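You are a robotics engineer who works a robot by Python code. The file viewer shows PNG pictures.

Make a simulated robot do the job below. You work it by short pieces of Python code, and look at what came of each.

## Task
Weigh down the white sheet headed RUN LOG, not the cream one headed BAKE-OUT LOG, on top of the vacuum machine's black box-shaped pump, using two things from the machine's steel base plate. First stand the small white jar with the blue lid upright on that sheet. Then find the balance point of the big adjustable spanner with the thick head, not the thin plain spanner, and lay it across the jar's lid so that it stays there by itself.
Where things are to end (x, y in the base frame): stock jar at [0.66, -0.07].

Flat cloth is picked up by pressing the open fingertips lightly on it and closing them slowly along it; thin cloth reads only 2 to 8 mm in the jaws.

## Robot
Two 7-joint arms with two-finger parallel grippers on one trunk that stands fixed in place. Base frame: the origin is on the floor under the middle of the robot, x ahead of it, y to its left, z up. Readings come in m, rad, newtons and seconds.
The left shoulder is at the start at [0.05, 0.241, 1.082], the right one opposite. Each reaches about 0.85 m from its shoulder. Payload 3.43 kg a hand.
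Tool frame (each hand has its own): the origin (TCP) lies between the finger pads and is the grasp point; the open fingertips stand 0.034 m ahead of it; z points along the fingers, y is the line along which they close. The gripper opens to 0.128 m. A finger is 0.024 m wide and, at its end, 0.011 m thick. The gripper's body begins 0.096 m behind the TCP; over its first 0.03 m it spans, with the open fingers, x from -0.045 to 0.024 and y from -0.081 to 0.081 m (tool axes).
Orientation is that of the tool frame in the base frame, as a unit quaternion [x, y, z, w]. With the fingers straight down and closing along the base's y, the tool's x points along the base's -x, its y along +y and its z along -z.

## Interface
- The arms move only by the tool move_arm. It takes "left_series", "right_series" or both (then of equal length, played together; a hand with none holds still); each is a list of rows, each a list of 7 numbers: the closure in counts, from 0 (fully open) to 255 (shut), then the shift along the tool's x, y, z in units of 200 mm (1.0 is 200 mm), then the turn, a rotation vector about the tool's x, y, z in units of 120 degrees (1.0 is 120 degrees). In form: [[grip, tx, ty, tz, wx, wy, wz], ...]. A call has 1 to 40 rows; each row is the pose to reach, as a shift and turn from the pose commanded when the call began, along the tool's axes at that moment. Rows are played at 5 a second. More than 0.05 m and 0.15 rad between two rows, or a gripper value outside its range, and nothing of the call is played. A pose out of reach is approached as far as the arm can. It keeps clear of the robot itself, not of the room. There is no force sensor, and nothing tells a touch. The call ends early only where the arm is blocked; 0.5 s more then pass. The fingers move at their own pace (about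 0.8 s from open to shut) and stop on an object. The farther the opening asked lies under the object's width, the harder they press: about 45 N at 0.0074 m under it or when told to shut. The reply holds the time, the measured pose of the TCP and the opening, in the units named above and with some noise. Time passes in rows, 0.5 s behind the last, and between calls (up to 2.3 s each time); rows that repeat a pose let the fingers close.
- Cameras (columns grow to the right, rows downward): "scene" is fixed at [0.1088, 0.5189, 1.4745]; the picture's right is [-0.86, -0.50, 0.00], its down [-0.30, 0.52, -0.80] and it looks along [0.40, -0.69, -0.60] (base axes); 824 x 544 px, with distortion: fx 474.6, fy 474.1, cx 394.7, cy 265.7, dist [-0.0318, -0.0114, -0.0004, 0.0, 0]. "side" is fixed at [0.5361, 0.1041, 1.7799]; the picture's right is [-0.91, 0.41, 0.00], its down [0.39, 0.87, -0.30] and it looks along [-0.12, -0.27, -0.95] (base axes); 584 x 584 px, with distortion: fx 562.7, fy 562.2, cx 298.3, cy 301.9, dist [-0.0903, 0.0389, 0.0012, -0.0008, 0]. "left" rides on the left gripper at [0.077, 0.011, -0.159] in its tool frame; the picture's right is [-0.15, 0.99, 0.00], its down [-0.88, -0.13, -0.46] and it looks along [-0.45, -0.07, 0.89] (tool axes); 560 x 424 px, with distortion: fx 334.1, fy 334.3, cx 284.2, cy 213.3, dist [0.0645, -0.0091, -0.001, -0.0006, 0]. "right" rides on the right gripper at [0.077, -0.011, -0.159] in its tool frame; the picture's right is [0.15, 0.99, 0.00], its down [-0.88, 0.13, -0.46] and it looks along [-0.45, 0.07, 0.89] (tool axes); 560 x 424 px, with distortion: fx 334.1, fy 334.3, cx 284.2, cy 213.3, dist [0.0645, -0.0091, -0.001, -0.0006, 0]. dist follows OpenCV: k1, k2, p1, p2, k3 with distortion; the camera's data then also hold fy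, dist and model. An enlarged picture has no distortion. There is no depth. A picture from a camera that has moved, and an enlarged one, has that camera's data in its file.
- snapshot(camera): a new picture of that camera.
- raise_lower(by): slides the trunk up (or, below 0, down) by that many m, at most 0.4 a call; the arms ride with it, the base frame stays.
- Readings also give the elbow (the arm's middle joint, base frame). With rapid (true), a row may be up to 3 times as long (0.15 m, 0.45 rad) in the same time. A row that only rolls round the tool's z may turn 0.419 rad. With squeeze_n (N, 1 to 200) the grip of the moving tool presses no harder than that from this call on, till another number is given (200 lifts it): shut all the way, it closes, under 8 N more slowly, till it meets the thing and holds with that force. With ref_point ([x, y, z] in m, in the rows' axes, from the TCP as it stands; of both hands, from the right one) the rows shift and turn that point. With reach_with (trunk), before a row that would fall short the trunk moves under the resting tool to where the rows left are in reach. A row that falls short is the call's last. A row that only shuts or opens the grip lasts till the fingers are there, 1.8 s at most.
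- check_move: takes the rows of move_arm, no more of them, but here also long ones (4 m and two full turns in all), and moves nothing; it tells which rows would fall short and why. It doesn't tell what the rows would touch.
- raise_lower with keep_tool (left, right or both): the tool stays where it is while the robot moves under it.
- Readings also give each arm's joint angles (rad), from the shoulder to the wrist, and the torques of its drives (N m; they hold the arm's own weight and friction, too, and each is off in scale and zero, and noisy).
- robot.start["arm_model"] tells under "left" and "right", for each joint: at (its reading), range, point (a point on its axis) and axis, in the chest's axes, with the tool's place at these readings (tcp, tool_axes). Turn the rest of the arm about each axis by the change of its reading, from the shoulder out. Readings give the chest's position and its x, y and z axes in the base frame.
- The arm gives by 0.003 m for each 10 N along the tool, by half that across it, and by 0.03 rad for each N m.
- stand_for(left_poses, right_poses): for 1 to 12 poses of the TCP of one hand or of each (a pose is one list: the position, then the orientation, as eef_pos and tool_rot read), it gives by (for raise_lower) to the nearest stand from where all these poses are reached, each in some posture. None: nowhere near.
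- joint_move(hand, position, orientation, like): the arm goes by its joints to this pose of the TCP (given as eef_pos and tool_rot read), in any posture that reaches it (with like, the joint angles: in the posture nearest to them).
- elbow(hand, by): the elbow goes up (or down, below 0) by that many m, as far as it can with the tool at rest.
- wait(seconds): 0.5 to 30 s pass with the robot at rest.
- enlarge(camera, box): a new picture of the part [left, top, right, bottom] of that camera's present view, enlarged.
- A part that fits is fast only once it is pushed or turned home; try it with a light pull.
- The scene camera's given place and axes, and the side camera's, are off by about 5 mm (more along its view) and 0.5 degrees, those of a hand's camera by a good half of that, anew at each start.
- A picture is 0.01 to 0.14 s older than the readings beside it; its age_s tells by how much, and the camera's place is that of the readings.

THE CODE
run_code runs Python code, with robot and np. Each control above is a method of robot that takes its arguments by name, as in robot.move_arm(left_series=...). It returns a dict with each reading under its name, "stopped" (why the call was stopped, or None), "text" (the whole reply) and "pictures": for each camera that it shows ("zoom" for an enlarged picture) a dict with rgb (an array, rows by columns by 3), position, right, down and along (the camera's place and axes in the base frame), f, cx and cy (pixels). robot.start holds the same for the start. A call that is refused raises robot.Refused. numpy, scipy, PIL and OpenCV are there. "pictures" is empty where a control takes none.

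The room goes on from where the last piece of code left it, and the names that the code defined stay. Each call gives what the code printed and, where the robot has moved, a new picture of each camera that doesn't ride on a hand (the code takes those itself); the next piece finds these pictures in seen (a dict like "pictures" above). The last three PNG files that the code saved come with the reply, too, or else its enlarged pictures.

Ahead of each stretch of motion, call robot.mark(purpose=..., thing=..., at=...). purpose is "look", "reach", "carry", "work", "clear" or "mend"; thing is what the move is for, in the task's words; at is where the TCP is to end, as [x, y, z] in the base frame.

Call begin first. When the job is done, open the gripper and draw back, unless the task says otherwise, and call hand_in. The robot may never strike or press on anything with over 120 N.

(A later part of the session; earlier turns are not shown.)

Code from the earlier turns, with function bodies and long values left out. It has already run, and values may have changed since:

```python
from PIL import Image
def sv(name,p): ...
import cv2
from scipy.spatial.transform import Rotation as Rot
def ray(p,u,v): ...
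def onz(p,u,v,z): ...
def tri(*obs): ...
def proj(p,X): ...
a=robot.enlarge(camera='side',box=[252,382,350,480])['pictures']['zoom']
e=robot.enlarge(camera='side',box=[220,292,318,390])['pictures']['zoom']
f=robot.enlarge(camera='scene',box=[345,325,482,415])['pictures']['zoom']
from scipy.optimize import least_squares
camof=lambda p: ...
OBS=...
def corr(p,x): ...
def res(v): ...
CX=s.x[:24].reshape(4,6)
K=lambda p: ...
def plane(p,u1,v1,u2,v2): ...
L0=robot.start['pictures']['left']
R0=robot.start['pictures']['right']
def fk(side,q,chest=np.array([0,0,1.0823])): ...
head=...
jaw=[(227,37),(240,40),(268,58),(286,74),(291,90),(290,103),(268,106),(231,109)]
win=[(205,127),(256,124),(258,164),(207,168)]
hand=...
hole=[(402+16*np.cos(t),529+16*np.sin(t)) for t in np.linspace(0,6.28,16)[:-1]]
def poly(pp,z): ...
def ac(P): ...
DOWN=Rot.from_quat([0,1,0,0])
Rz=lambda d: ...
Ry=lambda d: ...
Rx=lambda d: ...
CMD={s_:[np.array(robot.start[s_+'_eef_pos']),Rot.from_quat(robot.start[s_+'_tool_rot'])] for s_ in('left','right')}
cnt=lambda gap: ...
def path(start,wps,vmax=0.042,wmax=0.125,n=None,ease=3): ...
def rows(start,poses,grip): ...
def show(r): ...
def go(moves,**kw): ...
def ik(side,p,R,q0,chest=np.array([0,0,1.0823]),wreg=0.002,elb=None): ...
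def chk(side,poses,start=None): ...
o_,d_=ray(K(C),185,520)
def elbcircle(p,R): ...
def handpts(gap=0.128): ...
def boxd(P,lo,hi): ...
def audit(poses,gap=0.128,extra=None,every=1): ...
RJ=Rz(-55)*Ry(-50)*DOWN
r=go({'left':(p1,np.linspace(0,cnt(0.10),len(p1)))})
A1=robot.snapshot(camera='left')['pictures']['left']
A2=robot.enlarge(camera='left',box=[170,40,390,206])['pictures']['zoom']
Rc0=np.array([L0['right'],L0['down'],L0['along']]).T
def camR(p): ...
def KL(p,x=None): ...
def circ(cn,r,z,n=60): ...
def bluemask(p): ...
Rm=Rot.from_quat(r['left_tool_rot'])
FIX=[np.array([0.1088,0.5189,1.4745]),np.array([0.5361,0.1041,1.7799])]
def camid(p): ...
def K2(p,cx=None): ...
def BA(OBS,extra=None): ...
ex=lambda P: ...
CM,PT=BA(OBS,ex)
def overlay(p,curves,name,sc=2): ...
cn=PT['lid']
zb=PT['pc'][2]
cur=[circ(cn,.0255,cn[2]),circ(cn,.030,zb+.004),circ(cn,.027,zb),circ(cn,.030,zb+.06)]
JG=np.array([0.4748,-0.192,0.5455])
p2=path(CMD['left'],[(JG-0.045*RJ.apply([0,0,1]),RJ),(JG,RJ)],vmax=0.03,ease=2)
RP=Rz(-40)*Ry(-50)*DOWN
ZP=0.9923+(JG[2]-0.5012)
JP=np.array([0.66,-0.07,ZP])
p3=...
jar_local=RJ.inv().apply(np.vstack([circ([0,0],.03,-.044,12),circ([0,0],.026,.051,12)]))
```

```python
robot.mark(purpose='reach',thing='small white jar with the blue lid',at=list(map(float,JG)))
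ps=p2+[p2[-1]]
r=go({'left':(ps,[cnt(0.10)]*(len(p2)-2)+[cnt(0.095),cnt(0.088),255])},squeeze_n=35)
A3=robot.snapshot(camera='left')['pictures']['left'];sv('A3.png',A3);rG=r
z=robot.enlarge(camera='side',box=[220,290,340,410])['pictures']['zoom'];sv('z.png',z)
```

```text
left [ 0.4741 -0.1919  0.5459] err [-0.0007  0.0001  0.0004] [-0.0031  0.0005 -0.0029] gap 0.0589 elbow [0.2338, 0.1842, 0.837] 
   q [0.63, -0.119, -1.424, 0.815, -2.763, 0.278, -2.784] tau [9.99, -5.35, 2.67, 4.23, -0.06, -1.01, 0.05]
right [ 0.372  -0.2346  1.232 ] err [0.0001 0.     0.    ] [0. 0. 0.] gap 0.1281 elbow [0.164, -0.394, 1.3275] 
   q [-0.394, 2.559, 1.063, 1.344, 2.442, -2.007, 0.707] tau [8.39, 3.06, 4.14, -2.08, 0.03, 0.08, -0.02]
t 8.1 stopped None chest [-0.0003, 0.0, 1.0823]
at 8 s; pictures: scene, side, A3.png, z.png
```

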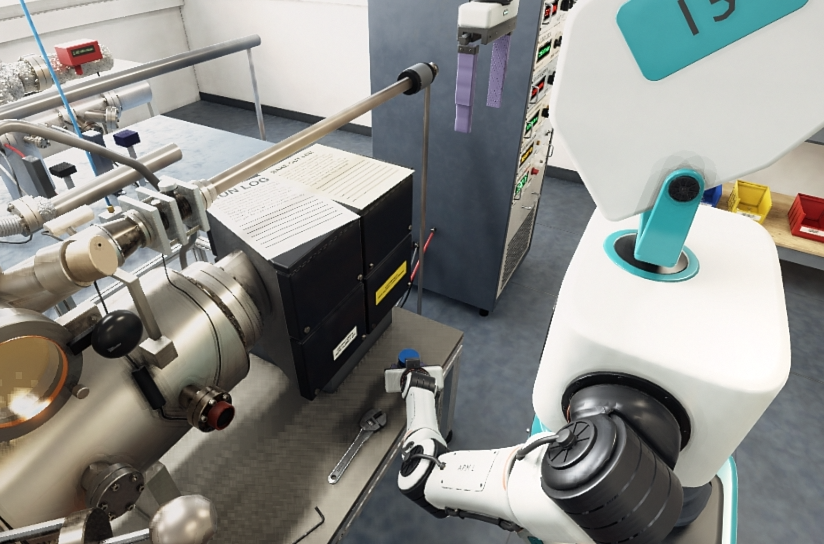

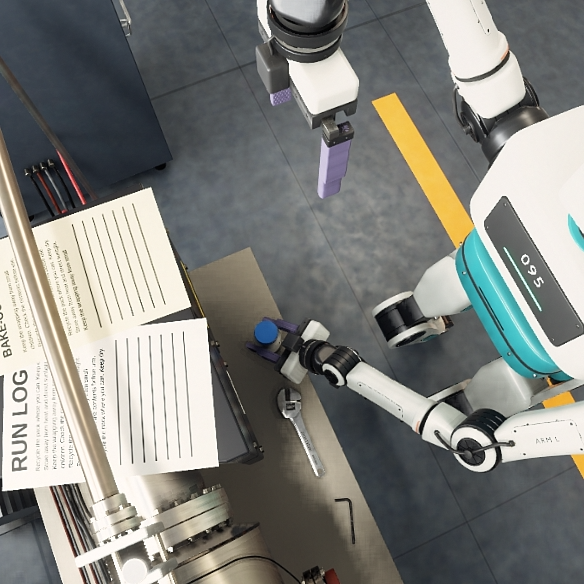

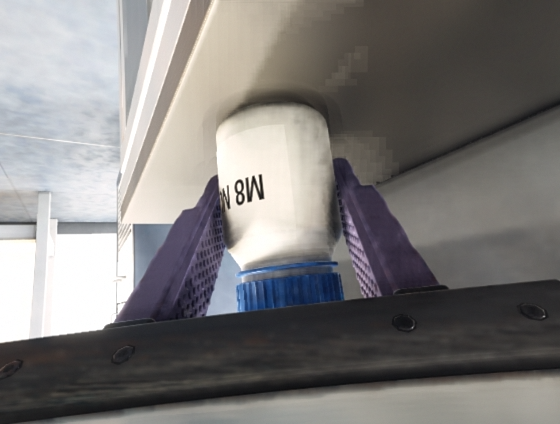

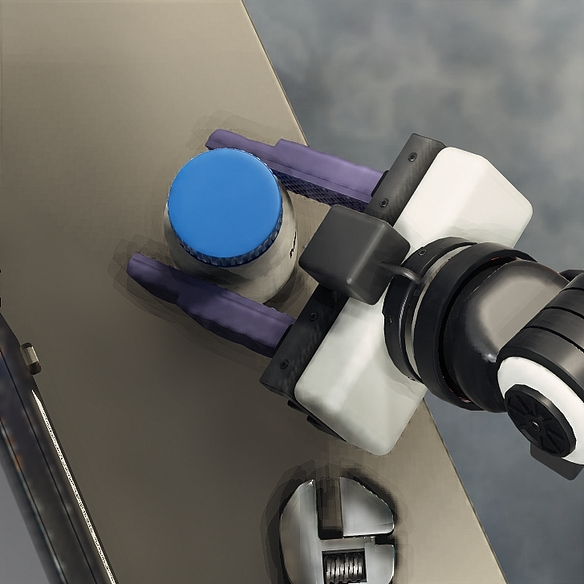

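```python
p3=path(CMD['left'],[(JG+[-0.003,0.004,0.06],RJ),(np.array([0.462,-0.155,0.82]),RJ),(np.array([0.468,-0.11,1.02]),Rz(-47)*Ry(-50)*DOWN),(np.array([0.525,-0.085,1.095]),Rz(-43)*Ry(-50)*DOWN),(np.array([0.62,-0.072,1.095]),RP),(JP+[0,0,0.018],RP)],vmax=0.04)
audit(p3,gap=0.06,extra=jar_local,every=2)
t_=robot.check_move(left_series=rows(CMD['left'],p3+[(JP,RP)],255))['text'];print(t_)
if 'every row' in t_:
    robot.mark(purpose='carry',thing='small white jar with the blue lid',at=list(map(float,JP)))
    r=go({'left':(p3,255)})
    A4=robot.snapshot(camera='left')['pictures']['left'];sv('A4.png',A4)
    B1=robot.enlarge(camera='scene',box=[210,130,400,270])['pictures']['zoom'];sv('B1.png',B1)
    B2=robot.enlarge(camera='side',box=[60,290,260,490])['pictures']['zoom'];sv('B2.png',B2)
```

```text
0 [ 0.474 -0.191  0.555] D 0.570 elb-knob 0.286 pump 0.049 sheetcorner 0.295 rod 0.457 rhand 0.454 minz 0.511
2 [ 0.471 -0.187  0.613] D 0.530 elb-knob 0.240 pump 0.052 sheetcorner 0.250 rod 0.412 rhand 0.399 minz 0.569
4 [ 0.467 -0.178  0.687] D 0.481 elb-knob 0.198 pump 0.056 sheetcorner 0.187 rod 0.359 rhand 0.329 minz 0.643
6 [ 0.463 -0.166  0.76 ] D 0.438 elb-knob 0.167 pump 0.060 sheetcorner 0.132 rod 0.314 rhand 0.264 minz 0.716
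8 [ 0.462 -0.152  0.834] D 0.405 elb-knob 0.146 pump 0.061 sheetcorner 0.086 rod 0.274 rhand 0.205 minz 0.790
10 [ 0.463 -0.137  0.91 ] D 0.383 elb-knob 0.135 pump 0.060 sheetcorner 0.071 rod 0.245 rhand 0.153 minz 0.866
12 [ 0.466 -0.12   0.983] D 0.376 elb-knob 0.132 pump 0.057 sheetcorner 0.048 rod 0.236 rhand 0.090 minz 0.939
14 [ 0.479 -0.101  1.053] D 0.389 elb-knob 0.134 pump 0.061 sheetcorner 0.049 rod 0.205 rhand 0.050 minz 1.009
16 [ 0.534 -0.083  1.095] D 0.437 elb-knob 0.139 pump 0.058 sheetcorner 0.055 rod 0.147 rhand 0.046 minz 1.051
18 [ 0.611 -0.073  1.095] D 0.495 elb-knob 0.158 pump 0.056 sheetcorner 0.055 rod 0.070 rhand 0.102 minz 1.051
20 [ 0.654 -0.07   1.064] D 0.522 elb-knob 0.168 pump 0.025 sheetcorner 0.036 rod 0.038 rhand 0.135 minz 1.020
21 [ 0.66  -0.07   1.055] D 0.525 elb-knob 0.169 pump 0.016 sheetcorner 0.035 rod 0.042 rhand 0.140 minz 1.011
every row is in reach
left [ 0.6587 -0.0705  1.055 ] err [-0.0013 -0.0005  0.0004] [ 0.0018 -0.0029 -0.0032] gap 0.0589 elbow [0.3604, 0.2524, 1.0608] 
   q [1.456, 0.093, -0.925, 1.215, -2.168, 1.262, -2.892] tau [15.54, -0.4, 5.01, 2.43, -0.3, -1.05, 0.08]
right [ 0.372  -0.2346  1.232 ] err [0.0001 0.     0.    ] [ 0.    -0.002  0.   ] gap 0.1281 elbow [0.164, -0.394, 1.3275] 
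   q [-0.394, 2.559, 1.063, 1.344, 2.442, -2.007, 0.707] tau [8.14, 2.76, 4.23, -2.33, 0.07, 0.1, 0.01]
t 12.9 stopped None chest [-0.0002, 0.0, 1.0825]
at 13 s; pictures: scene, side, A4.png, B1.png, B2.png
```

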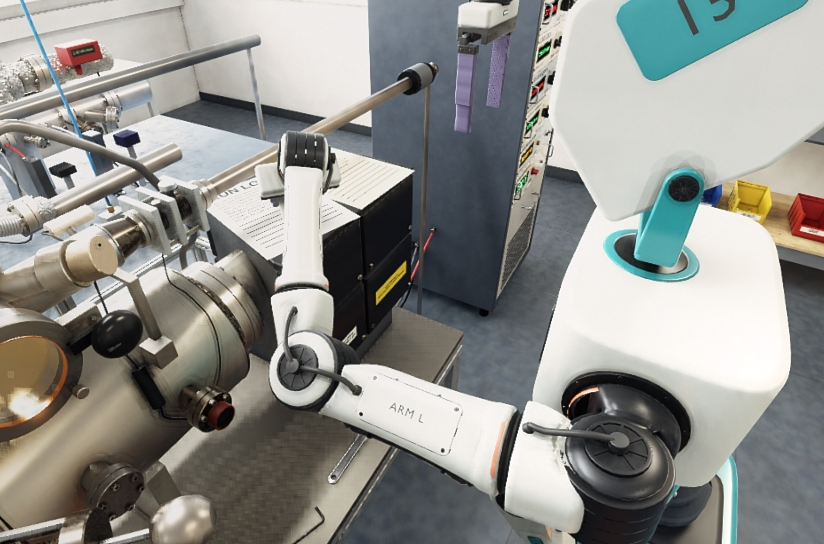

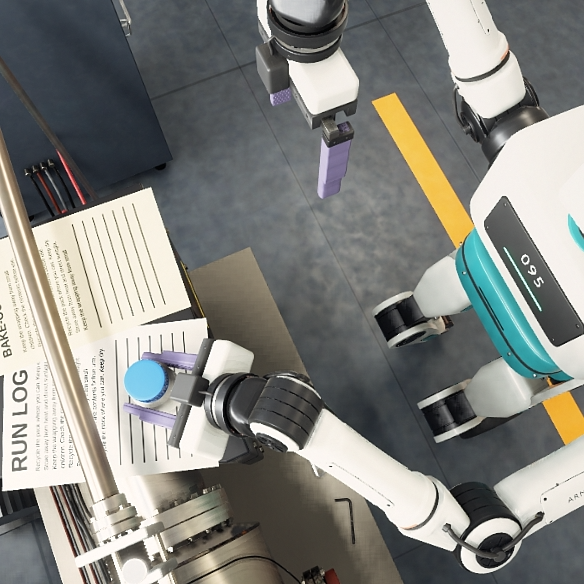

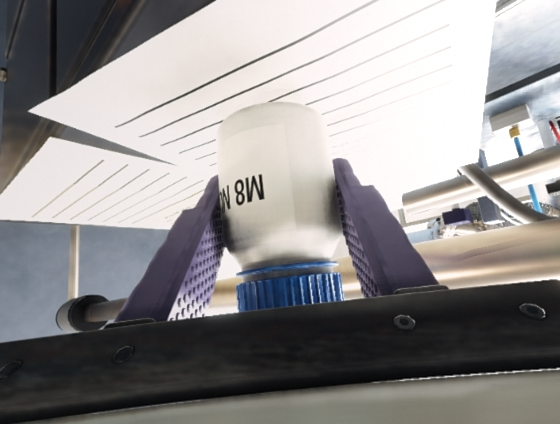

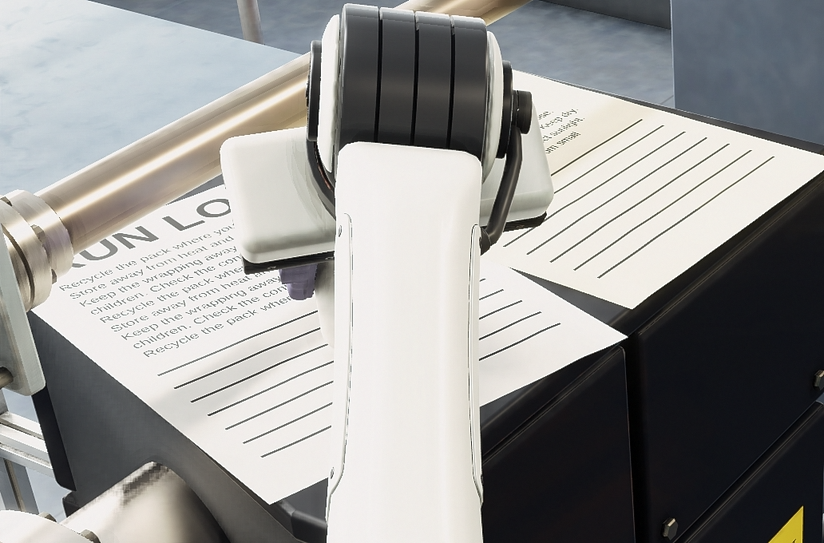

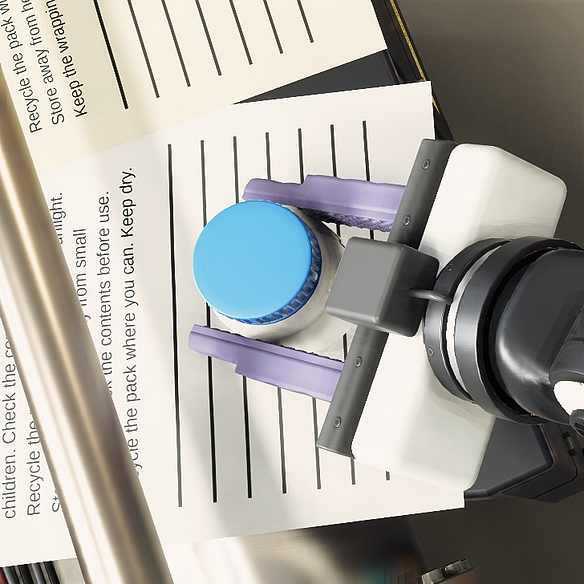

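```python
OBS['c1']+= [(A4,27.5,110),(B2,431,81),(B1,627,336)]
OBS['cA']+= [(A4,50,137),(B2,387,48),(B1,631,309)]
OBS['l7']=[(A4,115.5,126.5),(B2,364,121),(B1,560,324)]
OBS['l6']=[(A4,139,137),(B2,332,125),(B1,541,312)]
CM,PT=BA(OBS,ex)
print('lid by side cam',onz(K2(B2),251,259,1.055+0.0503))
```

```text
[[ 0.0024 -0.0016 -0.0047 -0.0004  0.006   0.0089]
 [ 0.0004 -0.0009 -0.0024 -0.0038  0.0053  0.0031]
 [ 0.0011 -0.0003  0.0018 -0.0029  0.003  -0.0022]
 [-0.0004  0.0003  0.0007  0.0035 -0.0004 -0.0005]] 1.3271372528432885
lid [ 0.4744 -0.1919  0.5958] [0.0011 0.0019 0.0015]
hole [0.4862 0.1212 0.5088] [0.0014 0.002  0.0027]
worm [ 0.487  -0.0324  0.5135] [0.0013 0.0021 0.0025]
c1 [ 0.5646 -0.1481  0.9933] [0.0009 0.0015 0.0013]
c2 [0.6271 0.0523 0.9927] [0.0012 0.0016 0.0015]
cA [ 0.5788 -0.1742  0.9928] [0.0009 0.0016 0.0013]
cB [ 0.566  -0.3839  0.9944] [0.0013 0.0017 0.0019]
pc [ 0.4186 -0.4297  0.501 ] [0.0011 0.0024 0.0016]
l7 [ 0.6034 -0.1431  0.9926] [0.001  0.0017 0.0015]
l6 [ 0.6187 -0.1477  0.9932] [0.0011 0.0018 0.0015]
lid by side cam [ 0.6587 -0.0711  1.1053]
at 13 s; pictures: none, as the robot has not moved
```

```python
JP=np.array([0.661,-0.0695,1.0366])
p4=[(JP+[-.0005,0,.010],RP),(JP+[0,0,.004],RP),(JP+[0,0,.001],RP),(JP,RP)]
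robot.mark(purpose='carry',thing='small white jar with the blue lid',at=list(map(float,JP)))
r=go({'left':(p4,255)})
A5=robot.snapshot(camera='left')['pictures']['left'];sv('A5.png',A5)
Image.fromarray(np.hstack([A4['rgb'][70:330,180:380],A5['rgb'][70:330,180:380],A3['rgb'][70:330,180:380]])).resize((1500,650),Image.BICUBIC).save('cmp.png')
```

```text
left [ 0.6587 -0.0686  1.0397] err [-0.0023  0.0009  0.0031] [-0.0016 -0.0045 -0.0026] gap 0.0589 elbow [0.3599, 0.2556, 1.0444] 
   q [1.407, 0.098, -0.916, 1.239, -2.203, 1.25, -2.894] tau [14.53, -0.04, 4.38, 2.44, 0.06, -0.47, 0.04]
right [ 0.3718 -0.2345  1.2321] err [-0.0001  0.0001  0.0001] [ 0.    -0.002  0.   ] gap 0.1281 elbow [0.161, -0.3979, 1.3272] 
   q [-0.396, 2.555, 1.061, 1.351, 2.442, -2.002, 0.709] tau [8.48, 3.06, 4.29, -2.19, 0.05, 0.13, -0.03]
t 13.9 stopped None chest [-0.0006, -0.0001, 1.0842]
at 14 s; pictures: scene, side, A5.png, cmp.png
```

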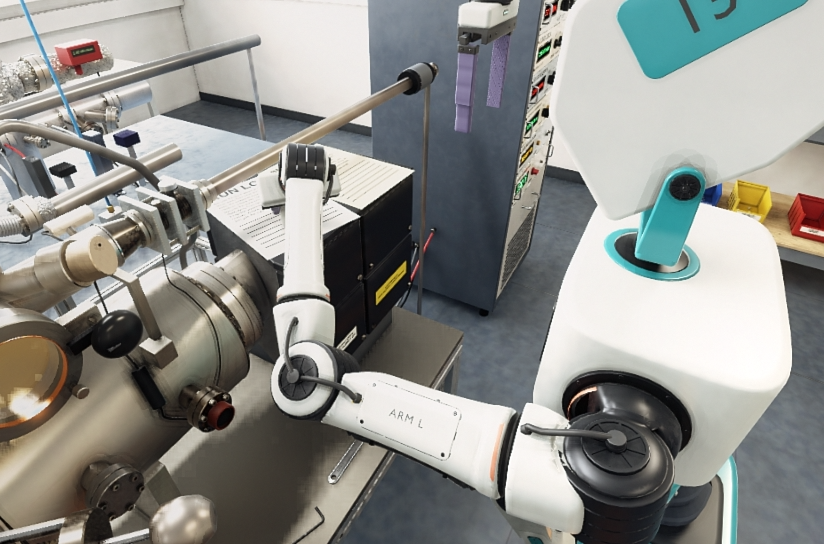

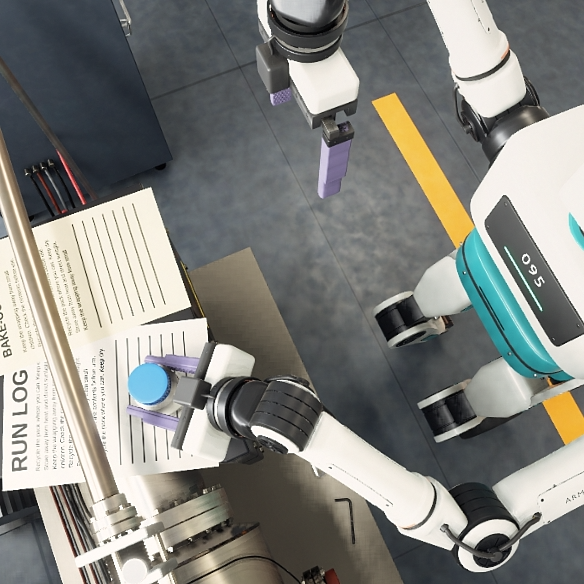

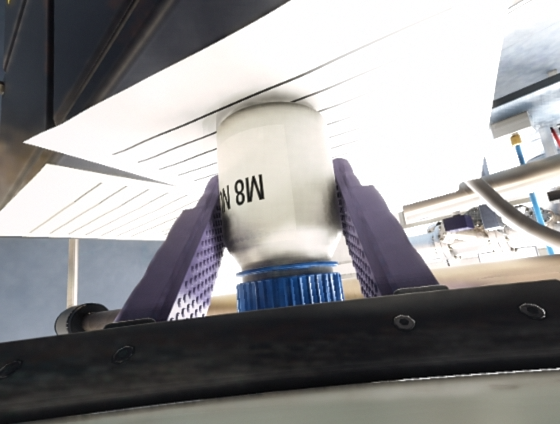

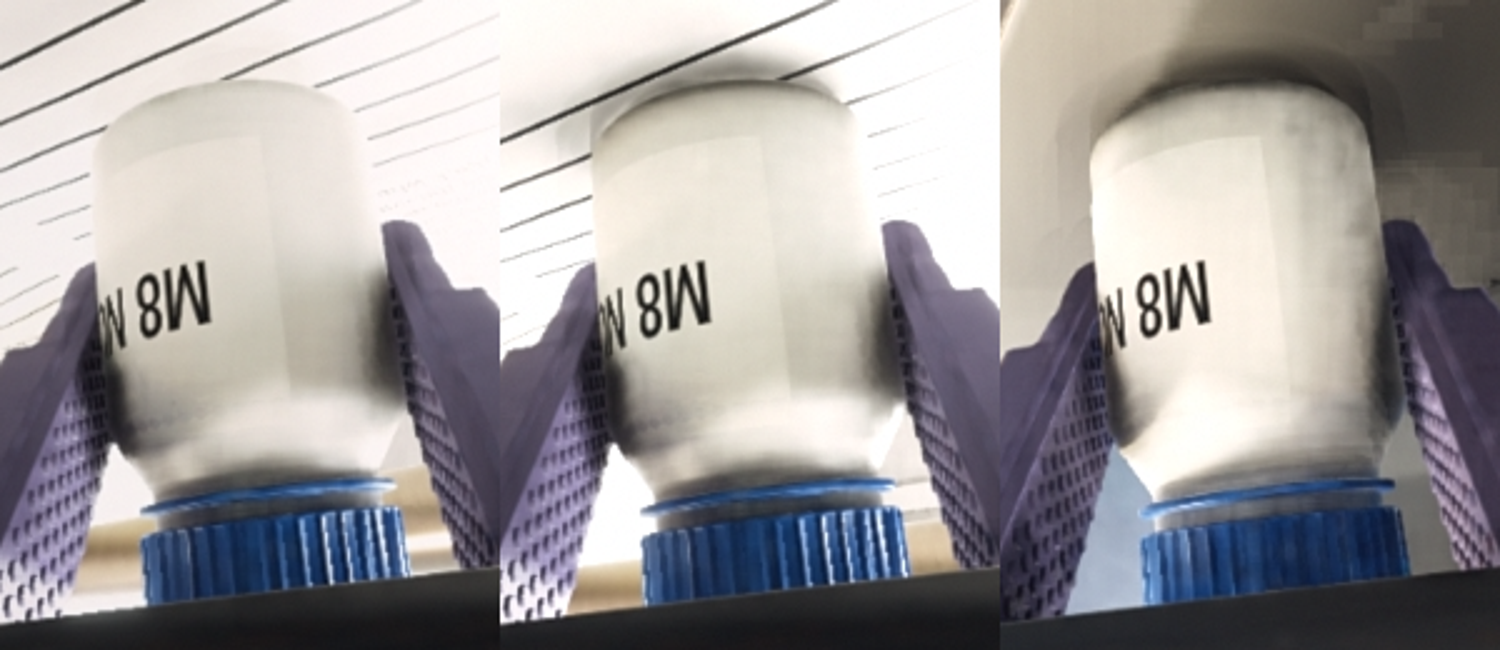

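```python
ZPL=0.5003
def poly2(pp,z): return np.array([onz(K2(a),u,v,z)[:2] for u,v in pp])
PP=dict(head=poly2(head,ZPL+.0145),jaw=poly2(jaw,ZPL+.0145),win=poly2(win,ZPL+.0145),hand=poly2(hand,ZPL+.009),hole=poly2(hole,ZPL+.008))
w=dict(head=14.5,jaw=14.5,win=-14.5*.4,hand=7.4,hole=-7.6)
V=sum(w[n_]*ac(P)[0] for n_,P in PP.items());COM=sum(w[n_]*ac(P)[0]*ac(P)[1] for n_,P in PP.items())/V
print('COM',COM,'tip',PP['head'][:,1].min(),'edge',PP['head'][:,1].max(),'\n',PP['hand'][[2,3,4,5,10,11,12,13]])
def ori(az,lean,roll): return Rz(az)*Ry(-lean)*DOWN*Rz(-roll)
RS=ori(-90,35,180);print(RS.apply([0,0,1]),RS.apply([1,0,0]))
SPRE=np.array([0.482,0.036,0.595])
wp=[(np.array([0.602,-0.02,1.075]),RP),(np.array([0.51,-0.02,1.075]),ori(-45,44,22)),(np.array([0.45,-0.025,0.97]),ori(-55,36,62)),(np.array([0.44,-0.005,0.82]),ori(-70,33,115)),(np.array([0.465,0.028,0.68]),ori(-86,35,168)),(SPRE,RS)]
p5=path(CMD['left'],wp,vmax=0.042,wmax=0.13);print(len(p5))
audit(p5,gap=0.07);chk('left',p5+[(np.array([0.4855,0.03,0.536]),RS)])
```

```text
COM [ 0.4861 -0.0024] tip -0.07491627140379449 edge -0.007665521077581408 
 [[0.4963 0.0088]
 [0.495  0.0224]
 [0.4949 0.0764]
 [0.496  0.1255]
 [0.4751 0.1218]
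 [0.4757 0.072 ]
 [0.4761 0.031 ]
 [0.4753 0.011 ]]
[ 0.     -0.5736 -0.8192] [ 0.     -0.8192  0.5736]
26
0 [ 0.654 -0.061  1.043] D 0.514 elb-knob 0.154 pump 0.017 sheetcorner 0.042 rod 0.053 rhand 0.142 minz 1.012
1 [ 0.639 -0.042  1.058] D 0.497 elb-knob 0.133 pump 0.032 sheetcorner 0.039 rod 0.051 rhand 0.142 minz 1.027
2 [ 0.613 -0.022  1.073] D 0.471 elb-knob 0.108 pump 0.047 sheetcorner 0.048 rod 0.067 rhand 0.141 minz 1.042
3 [ 0.581 -0.02   1.075] D 0.448 elb-knob 0.097 pump 0.046 sheetcorner 0.052 rod 0.100 rhand 0.128 minz 1.041
4 [ 0.544 -0.02   1.075] D 0.425 elb-knob 0.090 pump 0.041 sheetcorner 0.062 rod 0.140 rhand 0.113 minz 1.036
5 [ 0.514 -0.02   1.075] D 0.409 elb-knob 0.086 pump 0.049 sheetcorner 0.082 rod 0.175 rhand 0.107 minz 1.032
6 [ 0.495 -0.02   1.069] D 0.400 elb-knob 0.085 pump 0.056 sheetcorner 0.088 rod 0.199 rhand 0.106 minz 1.023
7 [ 0.479 -0.022  1.051] D 0.388 elb-knob 0.081 pump 0.062 sheetcorner 0.086 rod 0.225 rhand 0.107 minz 1.001
8 [ 0.465 -0.023  1.025] D 0.376 elb-knob 0.077 pump 0.078 sheetcorner 0.084 rod 0.251 rhand 0.115 minz 0.973
9 [ 0.455 -0.024  0.996] D 0.367 elb-knob 0.073 pump 0.093 sheetcorner 0.087 rod 0.267 rhand 0.131 minz 0.942
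10 [ 0.45  -0.025  0.969] D 0.363 elb-knob 0.069 pump 0.102 sheetcorner 0.092 rod 0.271 rhand 0.143 minz 0.915
11 [ 0.447 -0.024  0.945] D 0.362 elb-knob 0.066 pump 0.100 sheetcorner 0.099 rod 0.262 rhand 0.153 minz 0.890
12 [ 0.445 -0.021  0.92 ] D 0.361 elb-knob 0.063 pump 0.099 sheetcorner 0.110 rod 0.255 rhand 0.168 minz 0.865
13 [ 0.443 -0.018  0.894] D 0.361 elb-knob 0.059 pump 0.091 sheetcorner 0.104 rod 0.252 rhand 0.187 minz 0.840
14 [ 0.441 -0.013  0.867] D 0.364 elb-knob 0.058 pump 0.080 sheetcorner 0.106 rod 0.253 rhand 0.210 minz 0.813
15 [ 0.44  -0.009  0.842] D 0.368 elb-knob 0.056 pump 0.073 sheetcorner 0.117 rod 0.253 rhand 0.235 minz 0.787
16 [ 0.44  -0.004  0.816] D 0.375 elb-knob 0.056 pump 0.067 sheetcorner 0.131 rod 0.255 rhand 0.257 minz 0.762
17 [0.442 0.001 0.793] D 0.385 elb-knob 0.056 pump 0.059 sheetcorner 0.138 rod 0.261 rhand 0.271 minz 0.740
18 [0.445 0.007 0.771] D 0.398 elb-knob 0.058 pump 0.052 sheetcorner 0.149 rod 0.269 rhand 0.287 minz 0.720
19 [0.45  0.013 0.748] D 0.412 elb-knob 0.059 pump 0.050 sheetcorner 0.166 rod 0.281 rhand 0.305 minz 0.700
20 [0.455 0.019 0.725] D 0.430 elb-knob 0.065 pump 0.053 sheetcorner 0.186 rod 0.283 rhand 0.326 minz 0.679
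21 [0.461 0.025 0.698] D 0.449 elb-knob 0.070 pump 0.046 sheetcorner 0.192 rod 0.290 rhand 0.352 minz 0.656
22 [0.467 0.03  0.667] D 0.472 elb-knob 0.079 pump 0.035 sheetcorner 0.201 rod 0.305 rhand 0.383 minz 0.628
23 [0.475 0.033 0.632] D 0.499 elb-knob 0.094 pump 0.028 sheetcorner 0.219 rod 0.321 rhand 0.417 minz 0.595
24 [0.48  0.035 0.606] D 0.518 elb-knob 0.108 pump 0.025 sheetcorner 0.236 rod 0.335 rhand 0.439 minz 0.571
25 [0.482 0.036 0.595] D 0.527 elb-knob 0.115 pump 0.025 sheetcorner 0.244 rod 0.341 rhand 0.449 minz 0.560
    every row is in reach
at 14 s; pictures: scene, side
```

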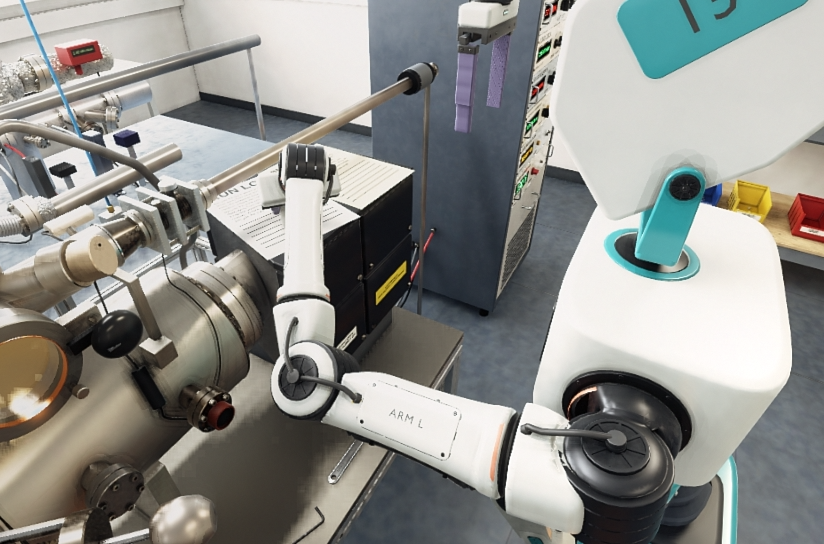

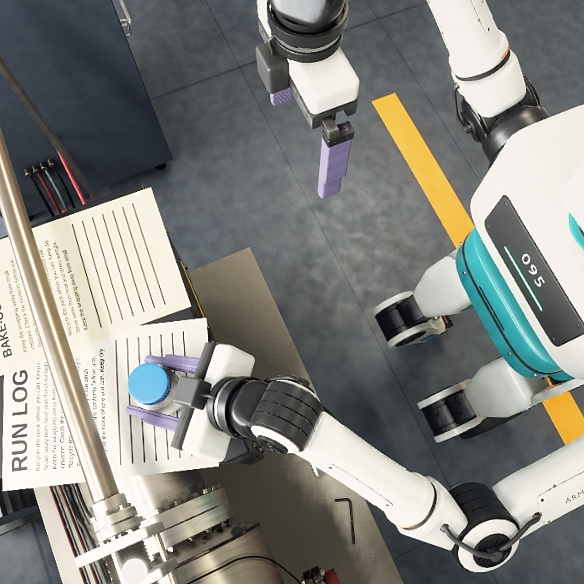

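```python
KN2=np.array([o_+d_*s for s in np.linspace(0.4,1.0,13)])
uv=proj(K2(L0),KN2)
for p_,q_ in zip(KN2,uv): print(p_,q_)
im=cv2.resize(L0['rgb'][0:300,380:560],None,fx=4,fy=4,interpolation=cv2.INTER_CUBIC)
for u,v in uv: cv2.circle(im,(int((u-380)*4),int(v*4)),4,(255,0,0),-1)
Image.fromarray(im).save('kn.png')
q=robot.enlarge(camera='scene',box=[0,380,250,544])['pictures']['zoom'];sv('kn2.png',q)
```

```text
[0.3106 0.4562 1.1394] [784.7425  73.2472]
[0.3361 0.4486 1.0971] [699.2852 100.3454]
[0.3617 0.441  1.0548] [637.1712 119.993 ]
[0.3873 0.4334 1.0125] [590.3574 134.7865]
[0.4129 0.4258 0.9702] [553.9081 146.3016]
[0.4384 0.4182 0.928 ] [524.7461 155.5152]
[0.464  0.4106 0.8857] [500.8844 163.056 ]
[0.4896 0.403  0.8434] [480.993  169.3443]
[0.5152 0.3954 0.8011] [464.1511 174.6706]
[0.5407 0.3878 0.7588] [449.7022 179.2418]
[0.5663 0.3802 0.7165] [437.166  183.2094]
[0.5919 0.3726 0.6742] [426.1831 186.6866]
[0.6175 0.365  0.6319] [416.4794 189.7599]
at 14 s; pictures: kn.png, kn2.png
```

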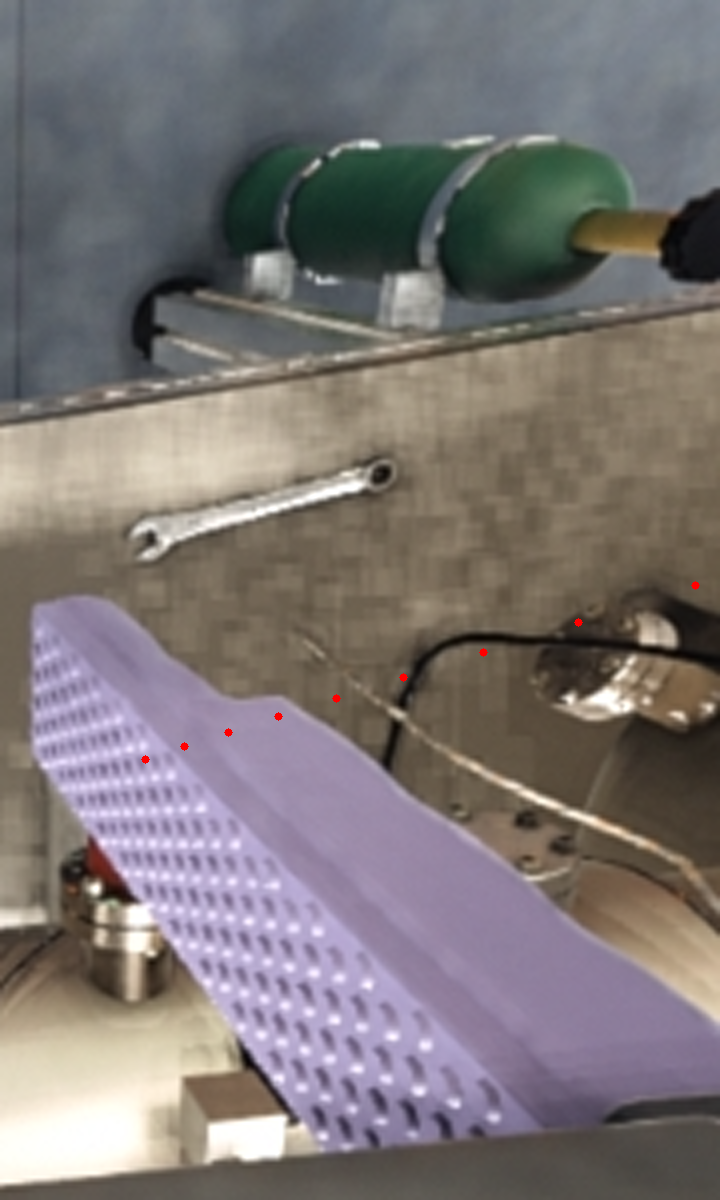

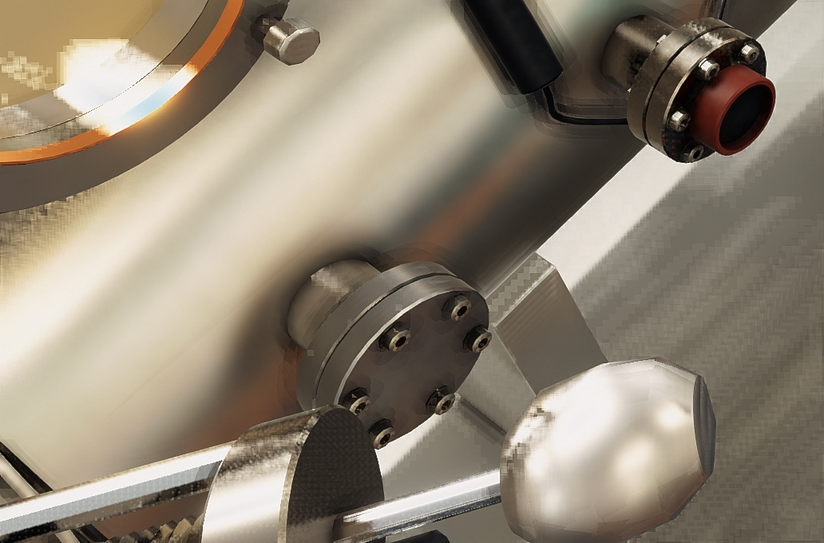

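```python
KN=np.array([o_+d_*s for s in np.linspace(0.28,0.54,12)])
wp=[(np.array([0.602,-0.022,1.075]),RP),(np.array([0.51,-0.035,1.075]),ori(-44,43,22)),(np.array([0.452,-0.06,0.97]),ori(-52,35,62)),(np.array([0.44,-0.04,0.82]),ori(-68,32,115)),(np.array([0.465,0.015,0.68]),ori(-86,34,168)),(SPRE,RS)]
p5=path(CMD['left'],wp,vmax=0.042,wmax=0.13);print(len(p5))
audit(p5,gap=0.07,every=2)
t_=robot.check_move(left_series=rows(CMD['left'],p5+[(np.array([0.4855,0.03,0.536]),RS)],0))['text'];print(t_)
if 'every row' in t_:
    robot.mark(purpose='clear',thing='small white jar with the blue lid',at=[0.602,-0.022,1.075])
    r=go({'left':([tuple(CMD['left'])],cnt(0.088))})
    B3=robot.enlarge(camera='side',box=[60,290,260,490])['pictures']['zoom'];sv('B3.png',B3)
    A6=robot.snapshot(camera='left')['pictures']['left'];sv('A6.png',A6)
```

```text
26
0 [ 0.654 -0.061  1.043] D 0.514 elb-knob 0.154 pump 0.017 sheetcorner 0.042 rod 0.053 rhand 0.142 minz 1.012
2 [ 0.612 -0.024  1.074] D 0.471 elb-knob 0.109 pump 0.048 sheetcorner 0.047 rod 0.068 rhand 0.139 minz 1.043
4 [ 0.545 -0.028  1.075] D 0.430 elb-knob 0.100 pump 0.041 sheetcorner 0.060 rod 0.139 rhand 0.106 minz 1.036
6 [ 0.498 -0.039  1.071] D 0.411 elb-knob 0.107 pump 0.056 sheetcorner 0.076 rod 0.196 rhand 0.087 minz 1.024
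8 [ 0.469 -0.052  1.03 ] D 0.394 elb-knob 0.112 pump 0.074 sheetcorner 0.077 rod 0.247 rhand 0.087 minz 0.979
10 [ 0.453 -0.06   0.976] D 0.382 elb-knob 0.109 pump 0.097 sheetcorner 0.086 rod 0.269 rhand 0.104 minz 0.921
12 [ 0.446 -0.057  0.926] D 0.379 elb-knob 0.099 pump 0.096 sheetcorner 0.101 rod 0.254 rhand 0.133 minz 0.872
14 [ 0.442 -0.05   0.873] D 0.378 elb-knob 0.087 pump 0.081 sheetcorner 0.081 rod 0.252 rhand 0.179 minz 0.819
16 [ 0.44 -0.04  0.82] D 0.386 elb-knob 0.079 pump 0.068 sheetcorner 0.109 rod 0.256 rhand 0.230 minz 0.767
18 [ 0.445 -0.024  0.772] D 0.405 elb-knob 0.075 pump 0.053 sheetcorner 0.128 rod 0.268 rhand 0.266 minz 0.722
20 [ 0.455 -0.002  0.724] D 0.434 elb-knob 0.075 pump 0.041 sheetcorner 0.168 rod 0.283 rhand 0.313 minz 0.679
22 [0.468 0.019 0.665] D 0.475 elb-knob 0.086 pump 0.034 sheetcorner 0.193 rod 0.304 rhand 0.378 minz 0.626
24 [0.48  0.034 0.606] D 0.519 elb-knob 0.110 pump 0.024 sheetcorner 0.235 rod 0.335 rhand 0.438 minz 0.571
25 [0.482 0.036 0.595] D 0.527 elb-knob 0.116 pump 0.025 sheetcorner 0.244 rod 0.341 rhand 0.449 minz 0.560
every row is in reach
left [ 0.6596 -0.0684  1.0354] err [-0.0014  0.0011 -0.0012] [ 0.0001 -0.0023 -0.004 ] gap 0.0881 elbow [0.359, 0.255, 1.0432] 
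   q [1.405, 0.098, -0.918, 1.241, -2.204, 1.246, -2.892] tau [15.8, -0.69, 4.92, 2.5, -0.19, -0.92, 0.08]
right [ 0.3719 -0.2346  1.232 ] err [0. 0. 0.] [0. 0. 0.] gap 0.1281 elbow [0.161, -0.3979, 1.3272] 
   q [-0.394, 2.555, 1.061, 1.351, 2.442, -2.004, 0.709] tau [8.37, 3.27, 4.34, -2.28, 0.06, 0.05, 0.01]
t 14.5 stopped None chest [-0.0005, -0.0001, 1.0841]
at 15 s; pictures: scene, side, B3.png, A6.png
```

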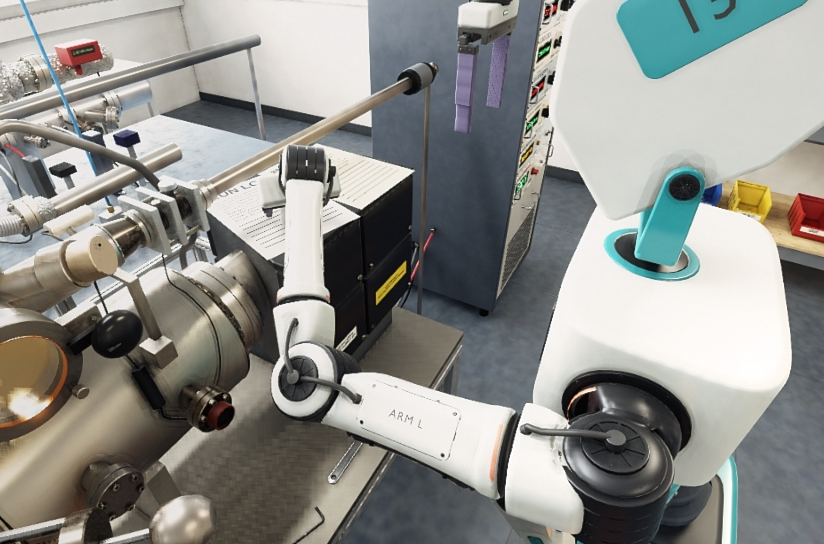

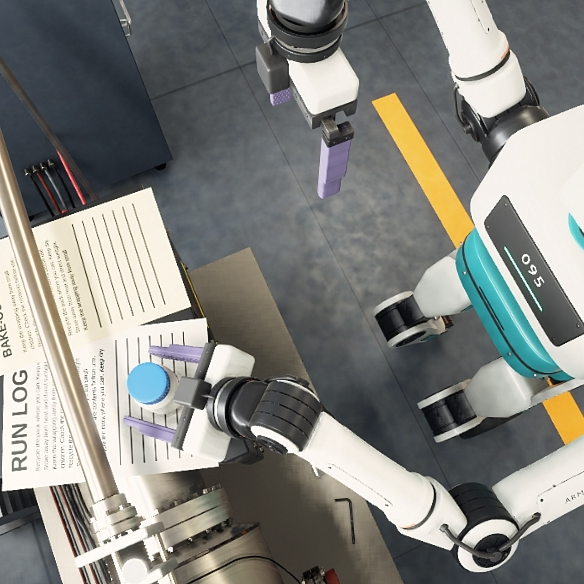

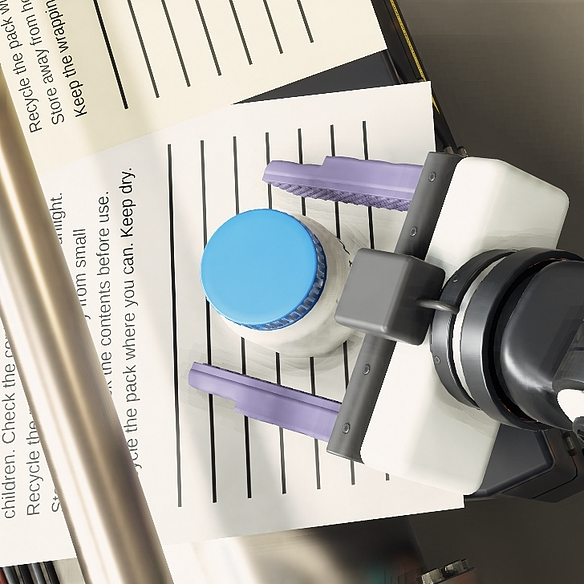

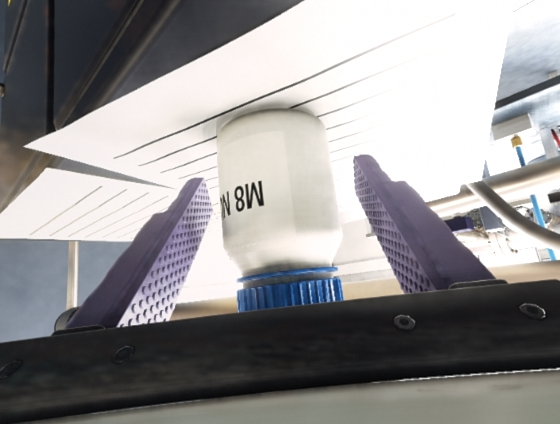

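```python
wp=[(np.array([0.632,-0.0455,1.055]),RP),(np.array([0.598,-0.022,1.075]),RP)]+wp[1:]
p5=path(CMD['left'],wp,vmax=0.042,wmax=0.13);print(len(p5))
lat=RP.apply([0,1,0]);print([round(float((p-CMD['left'][0])@lat),4) for p,_ in p5[:4]])
t_=robot.check_move(left_series=rows(CMD['left'],p5,0))['text'];print(t_)
if 'every row' in t_:
    robot.mark(purpose='reach',thing='big adjustable spanner',at=[0.4855,0.03,0.537])
    gp=np.interp(np.arange(len(p5)),[0,5,len(p5)-5],[cnt(.088),cnt(.088),cnt(.05)])
    r=go({'left':(p5,gp)});rS0=r
    A7=robot.snapshot(camera='left')['pictures']['left'];sv('A7.png',A7)
    A8=robot.enlarge(camera='left',box=[170,110,400,285])['pictures']['zoom'];sv('A8.png',A8)
```

```text
26
[0.0002, 0.0, 0.0001, -0.0171]
every row is in reach
left [0.4797 0.0362 0.5935] err [-0.0023  0.0002 -0.0015] [-0.0027 -0.004   0.0013] gap 0.0499 elbow [0.2169, 0.3068, 0.8289] 
   q [0.522, 0.251, -0.682, 1.192, -2.07, 1.223, -1.197] tau [11.47, 0.03, 2.67, 5.49, 0.57, -0.35, 0.11]
right [ 0.3719 -0.2346  1.232 ] err [0. 0. 0.] [ 0.    -0.002  0.   ] gap 0.1281 elbow [0.162, -0.3988, 1.3287] 
   q [-0.394, 2.559, 1.061, 1.346, 2.442, -2.005, 0.707] tau [8.18, 2.7, 4.43, -2.31, 0.02, 0.03, -0.06]
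t 20.3 stopped None chest [0.0001, 0.0005, 1.0828]
at 20 s; pictures: scene, side, A7.png, A8.png
```

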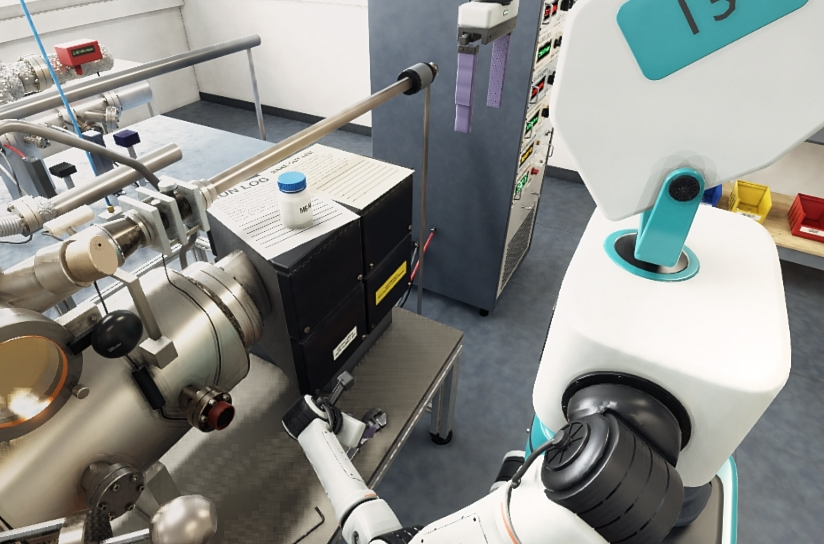

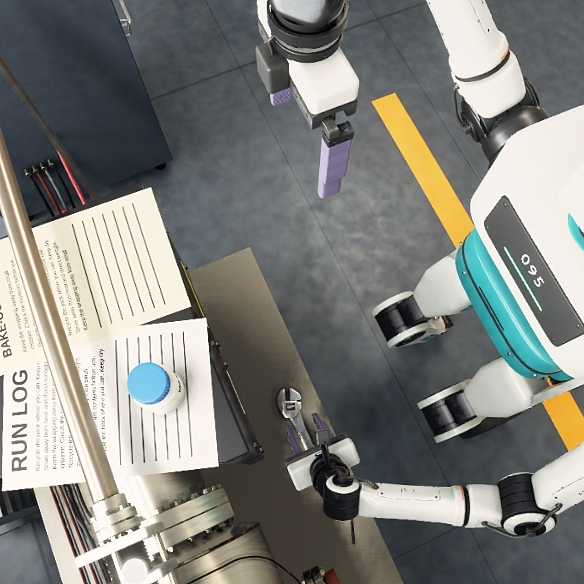

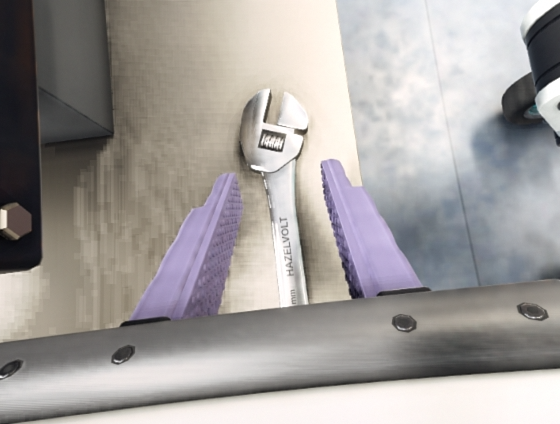

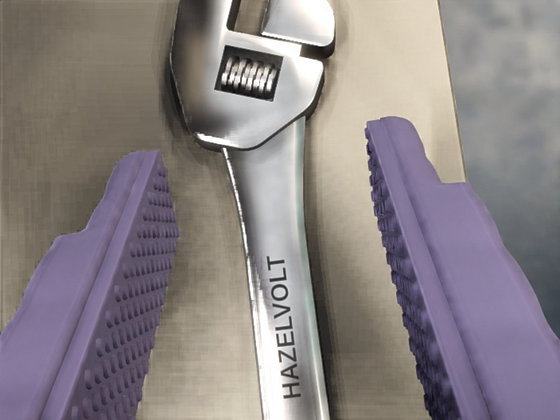

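```python
A9=robot.enlarge(camera='left',box=[200,80,350,193])['pictures']['zoom']
B4=robot.enlarge(camera='scene',box=[227,155,364,245])['pictures']['zoom']
B5=robot.enlarge(camera='side',box=[105,338,203,436])['pictures']['zoom']
def P3(P,z): return np.c_[P,np.full(len(P),z)]
cl=lambda P:np.vstack([P,P[:1]])
outl=[cl(P3(PP[n_],ZPL+.0145)) for n_ in('head','jaw','win')]+[cl(P3(PP['hand'],ZPL+.009))]
overlay(A9,outl,'o1.png');overlay(A8,outl,'o2.png')
LID=np.array([0.659,-0.0695,0.994+0.095])
overlay(B4,[circ(LID,.0255,LID[2]),circ(LID,.03,0.998)],'o3.png',1);overlay(B5,[circ(LID,.0255,LID[2]),circ(LID,.03,0.998)],'o4.png',1)
Image.fromarray(np.hstack([np.array(Image.open('o3.png'))[:540],np.array(Image.open('o4.png'))[:540]])).save('o3.png');import os;os.remove('o4.png')
```

```text
at 20 s; pictures: o1.png, o2.png, o3.png
```

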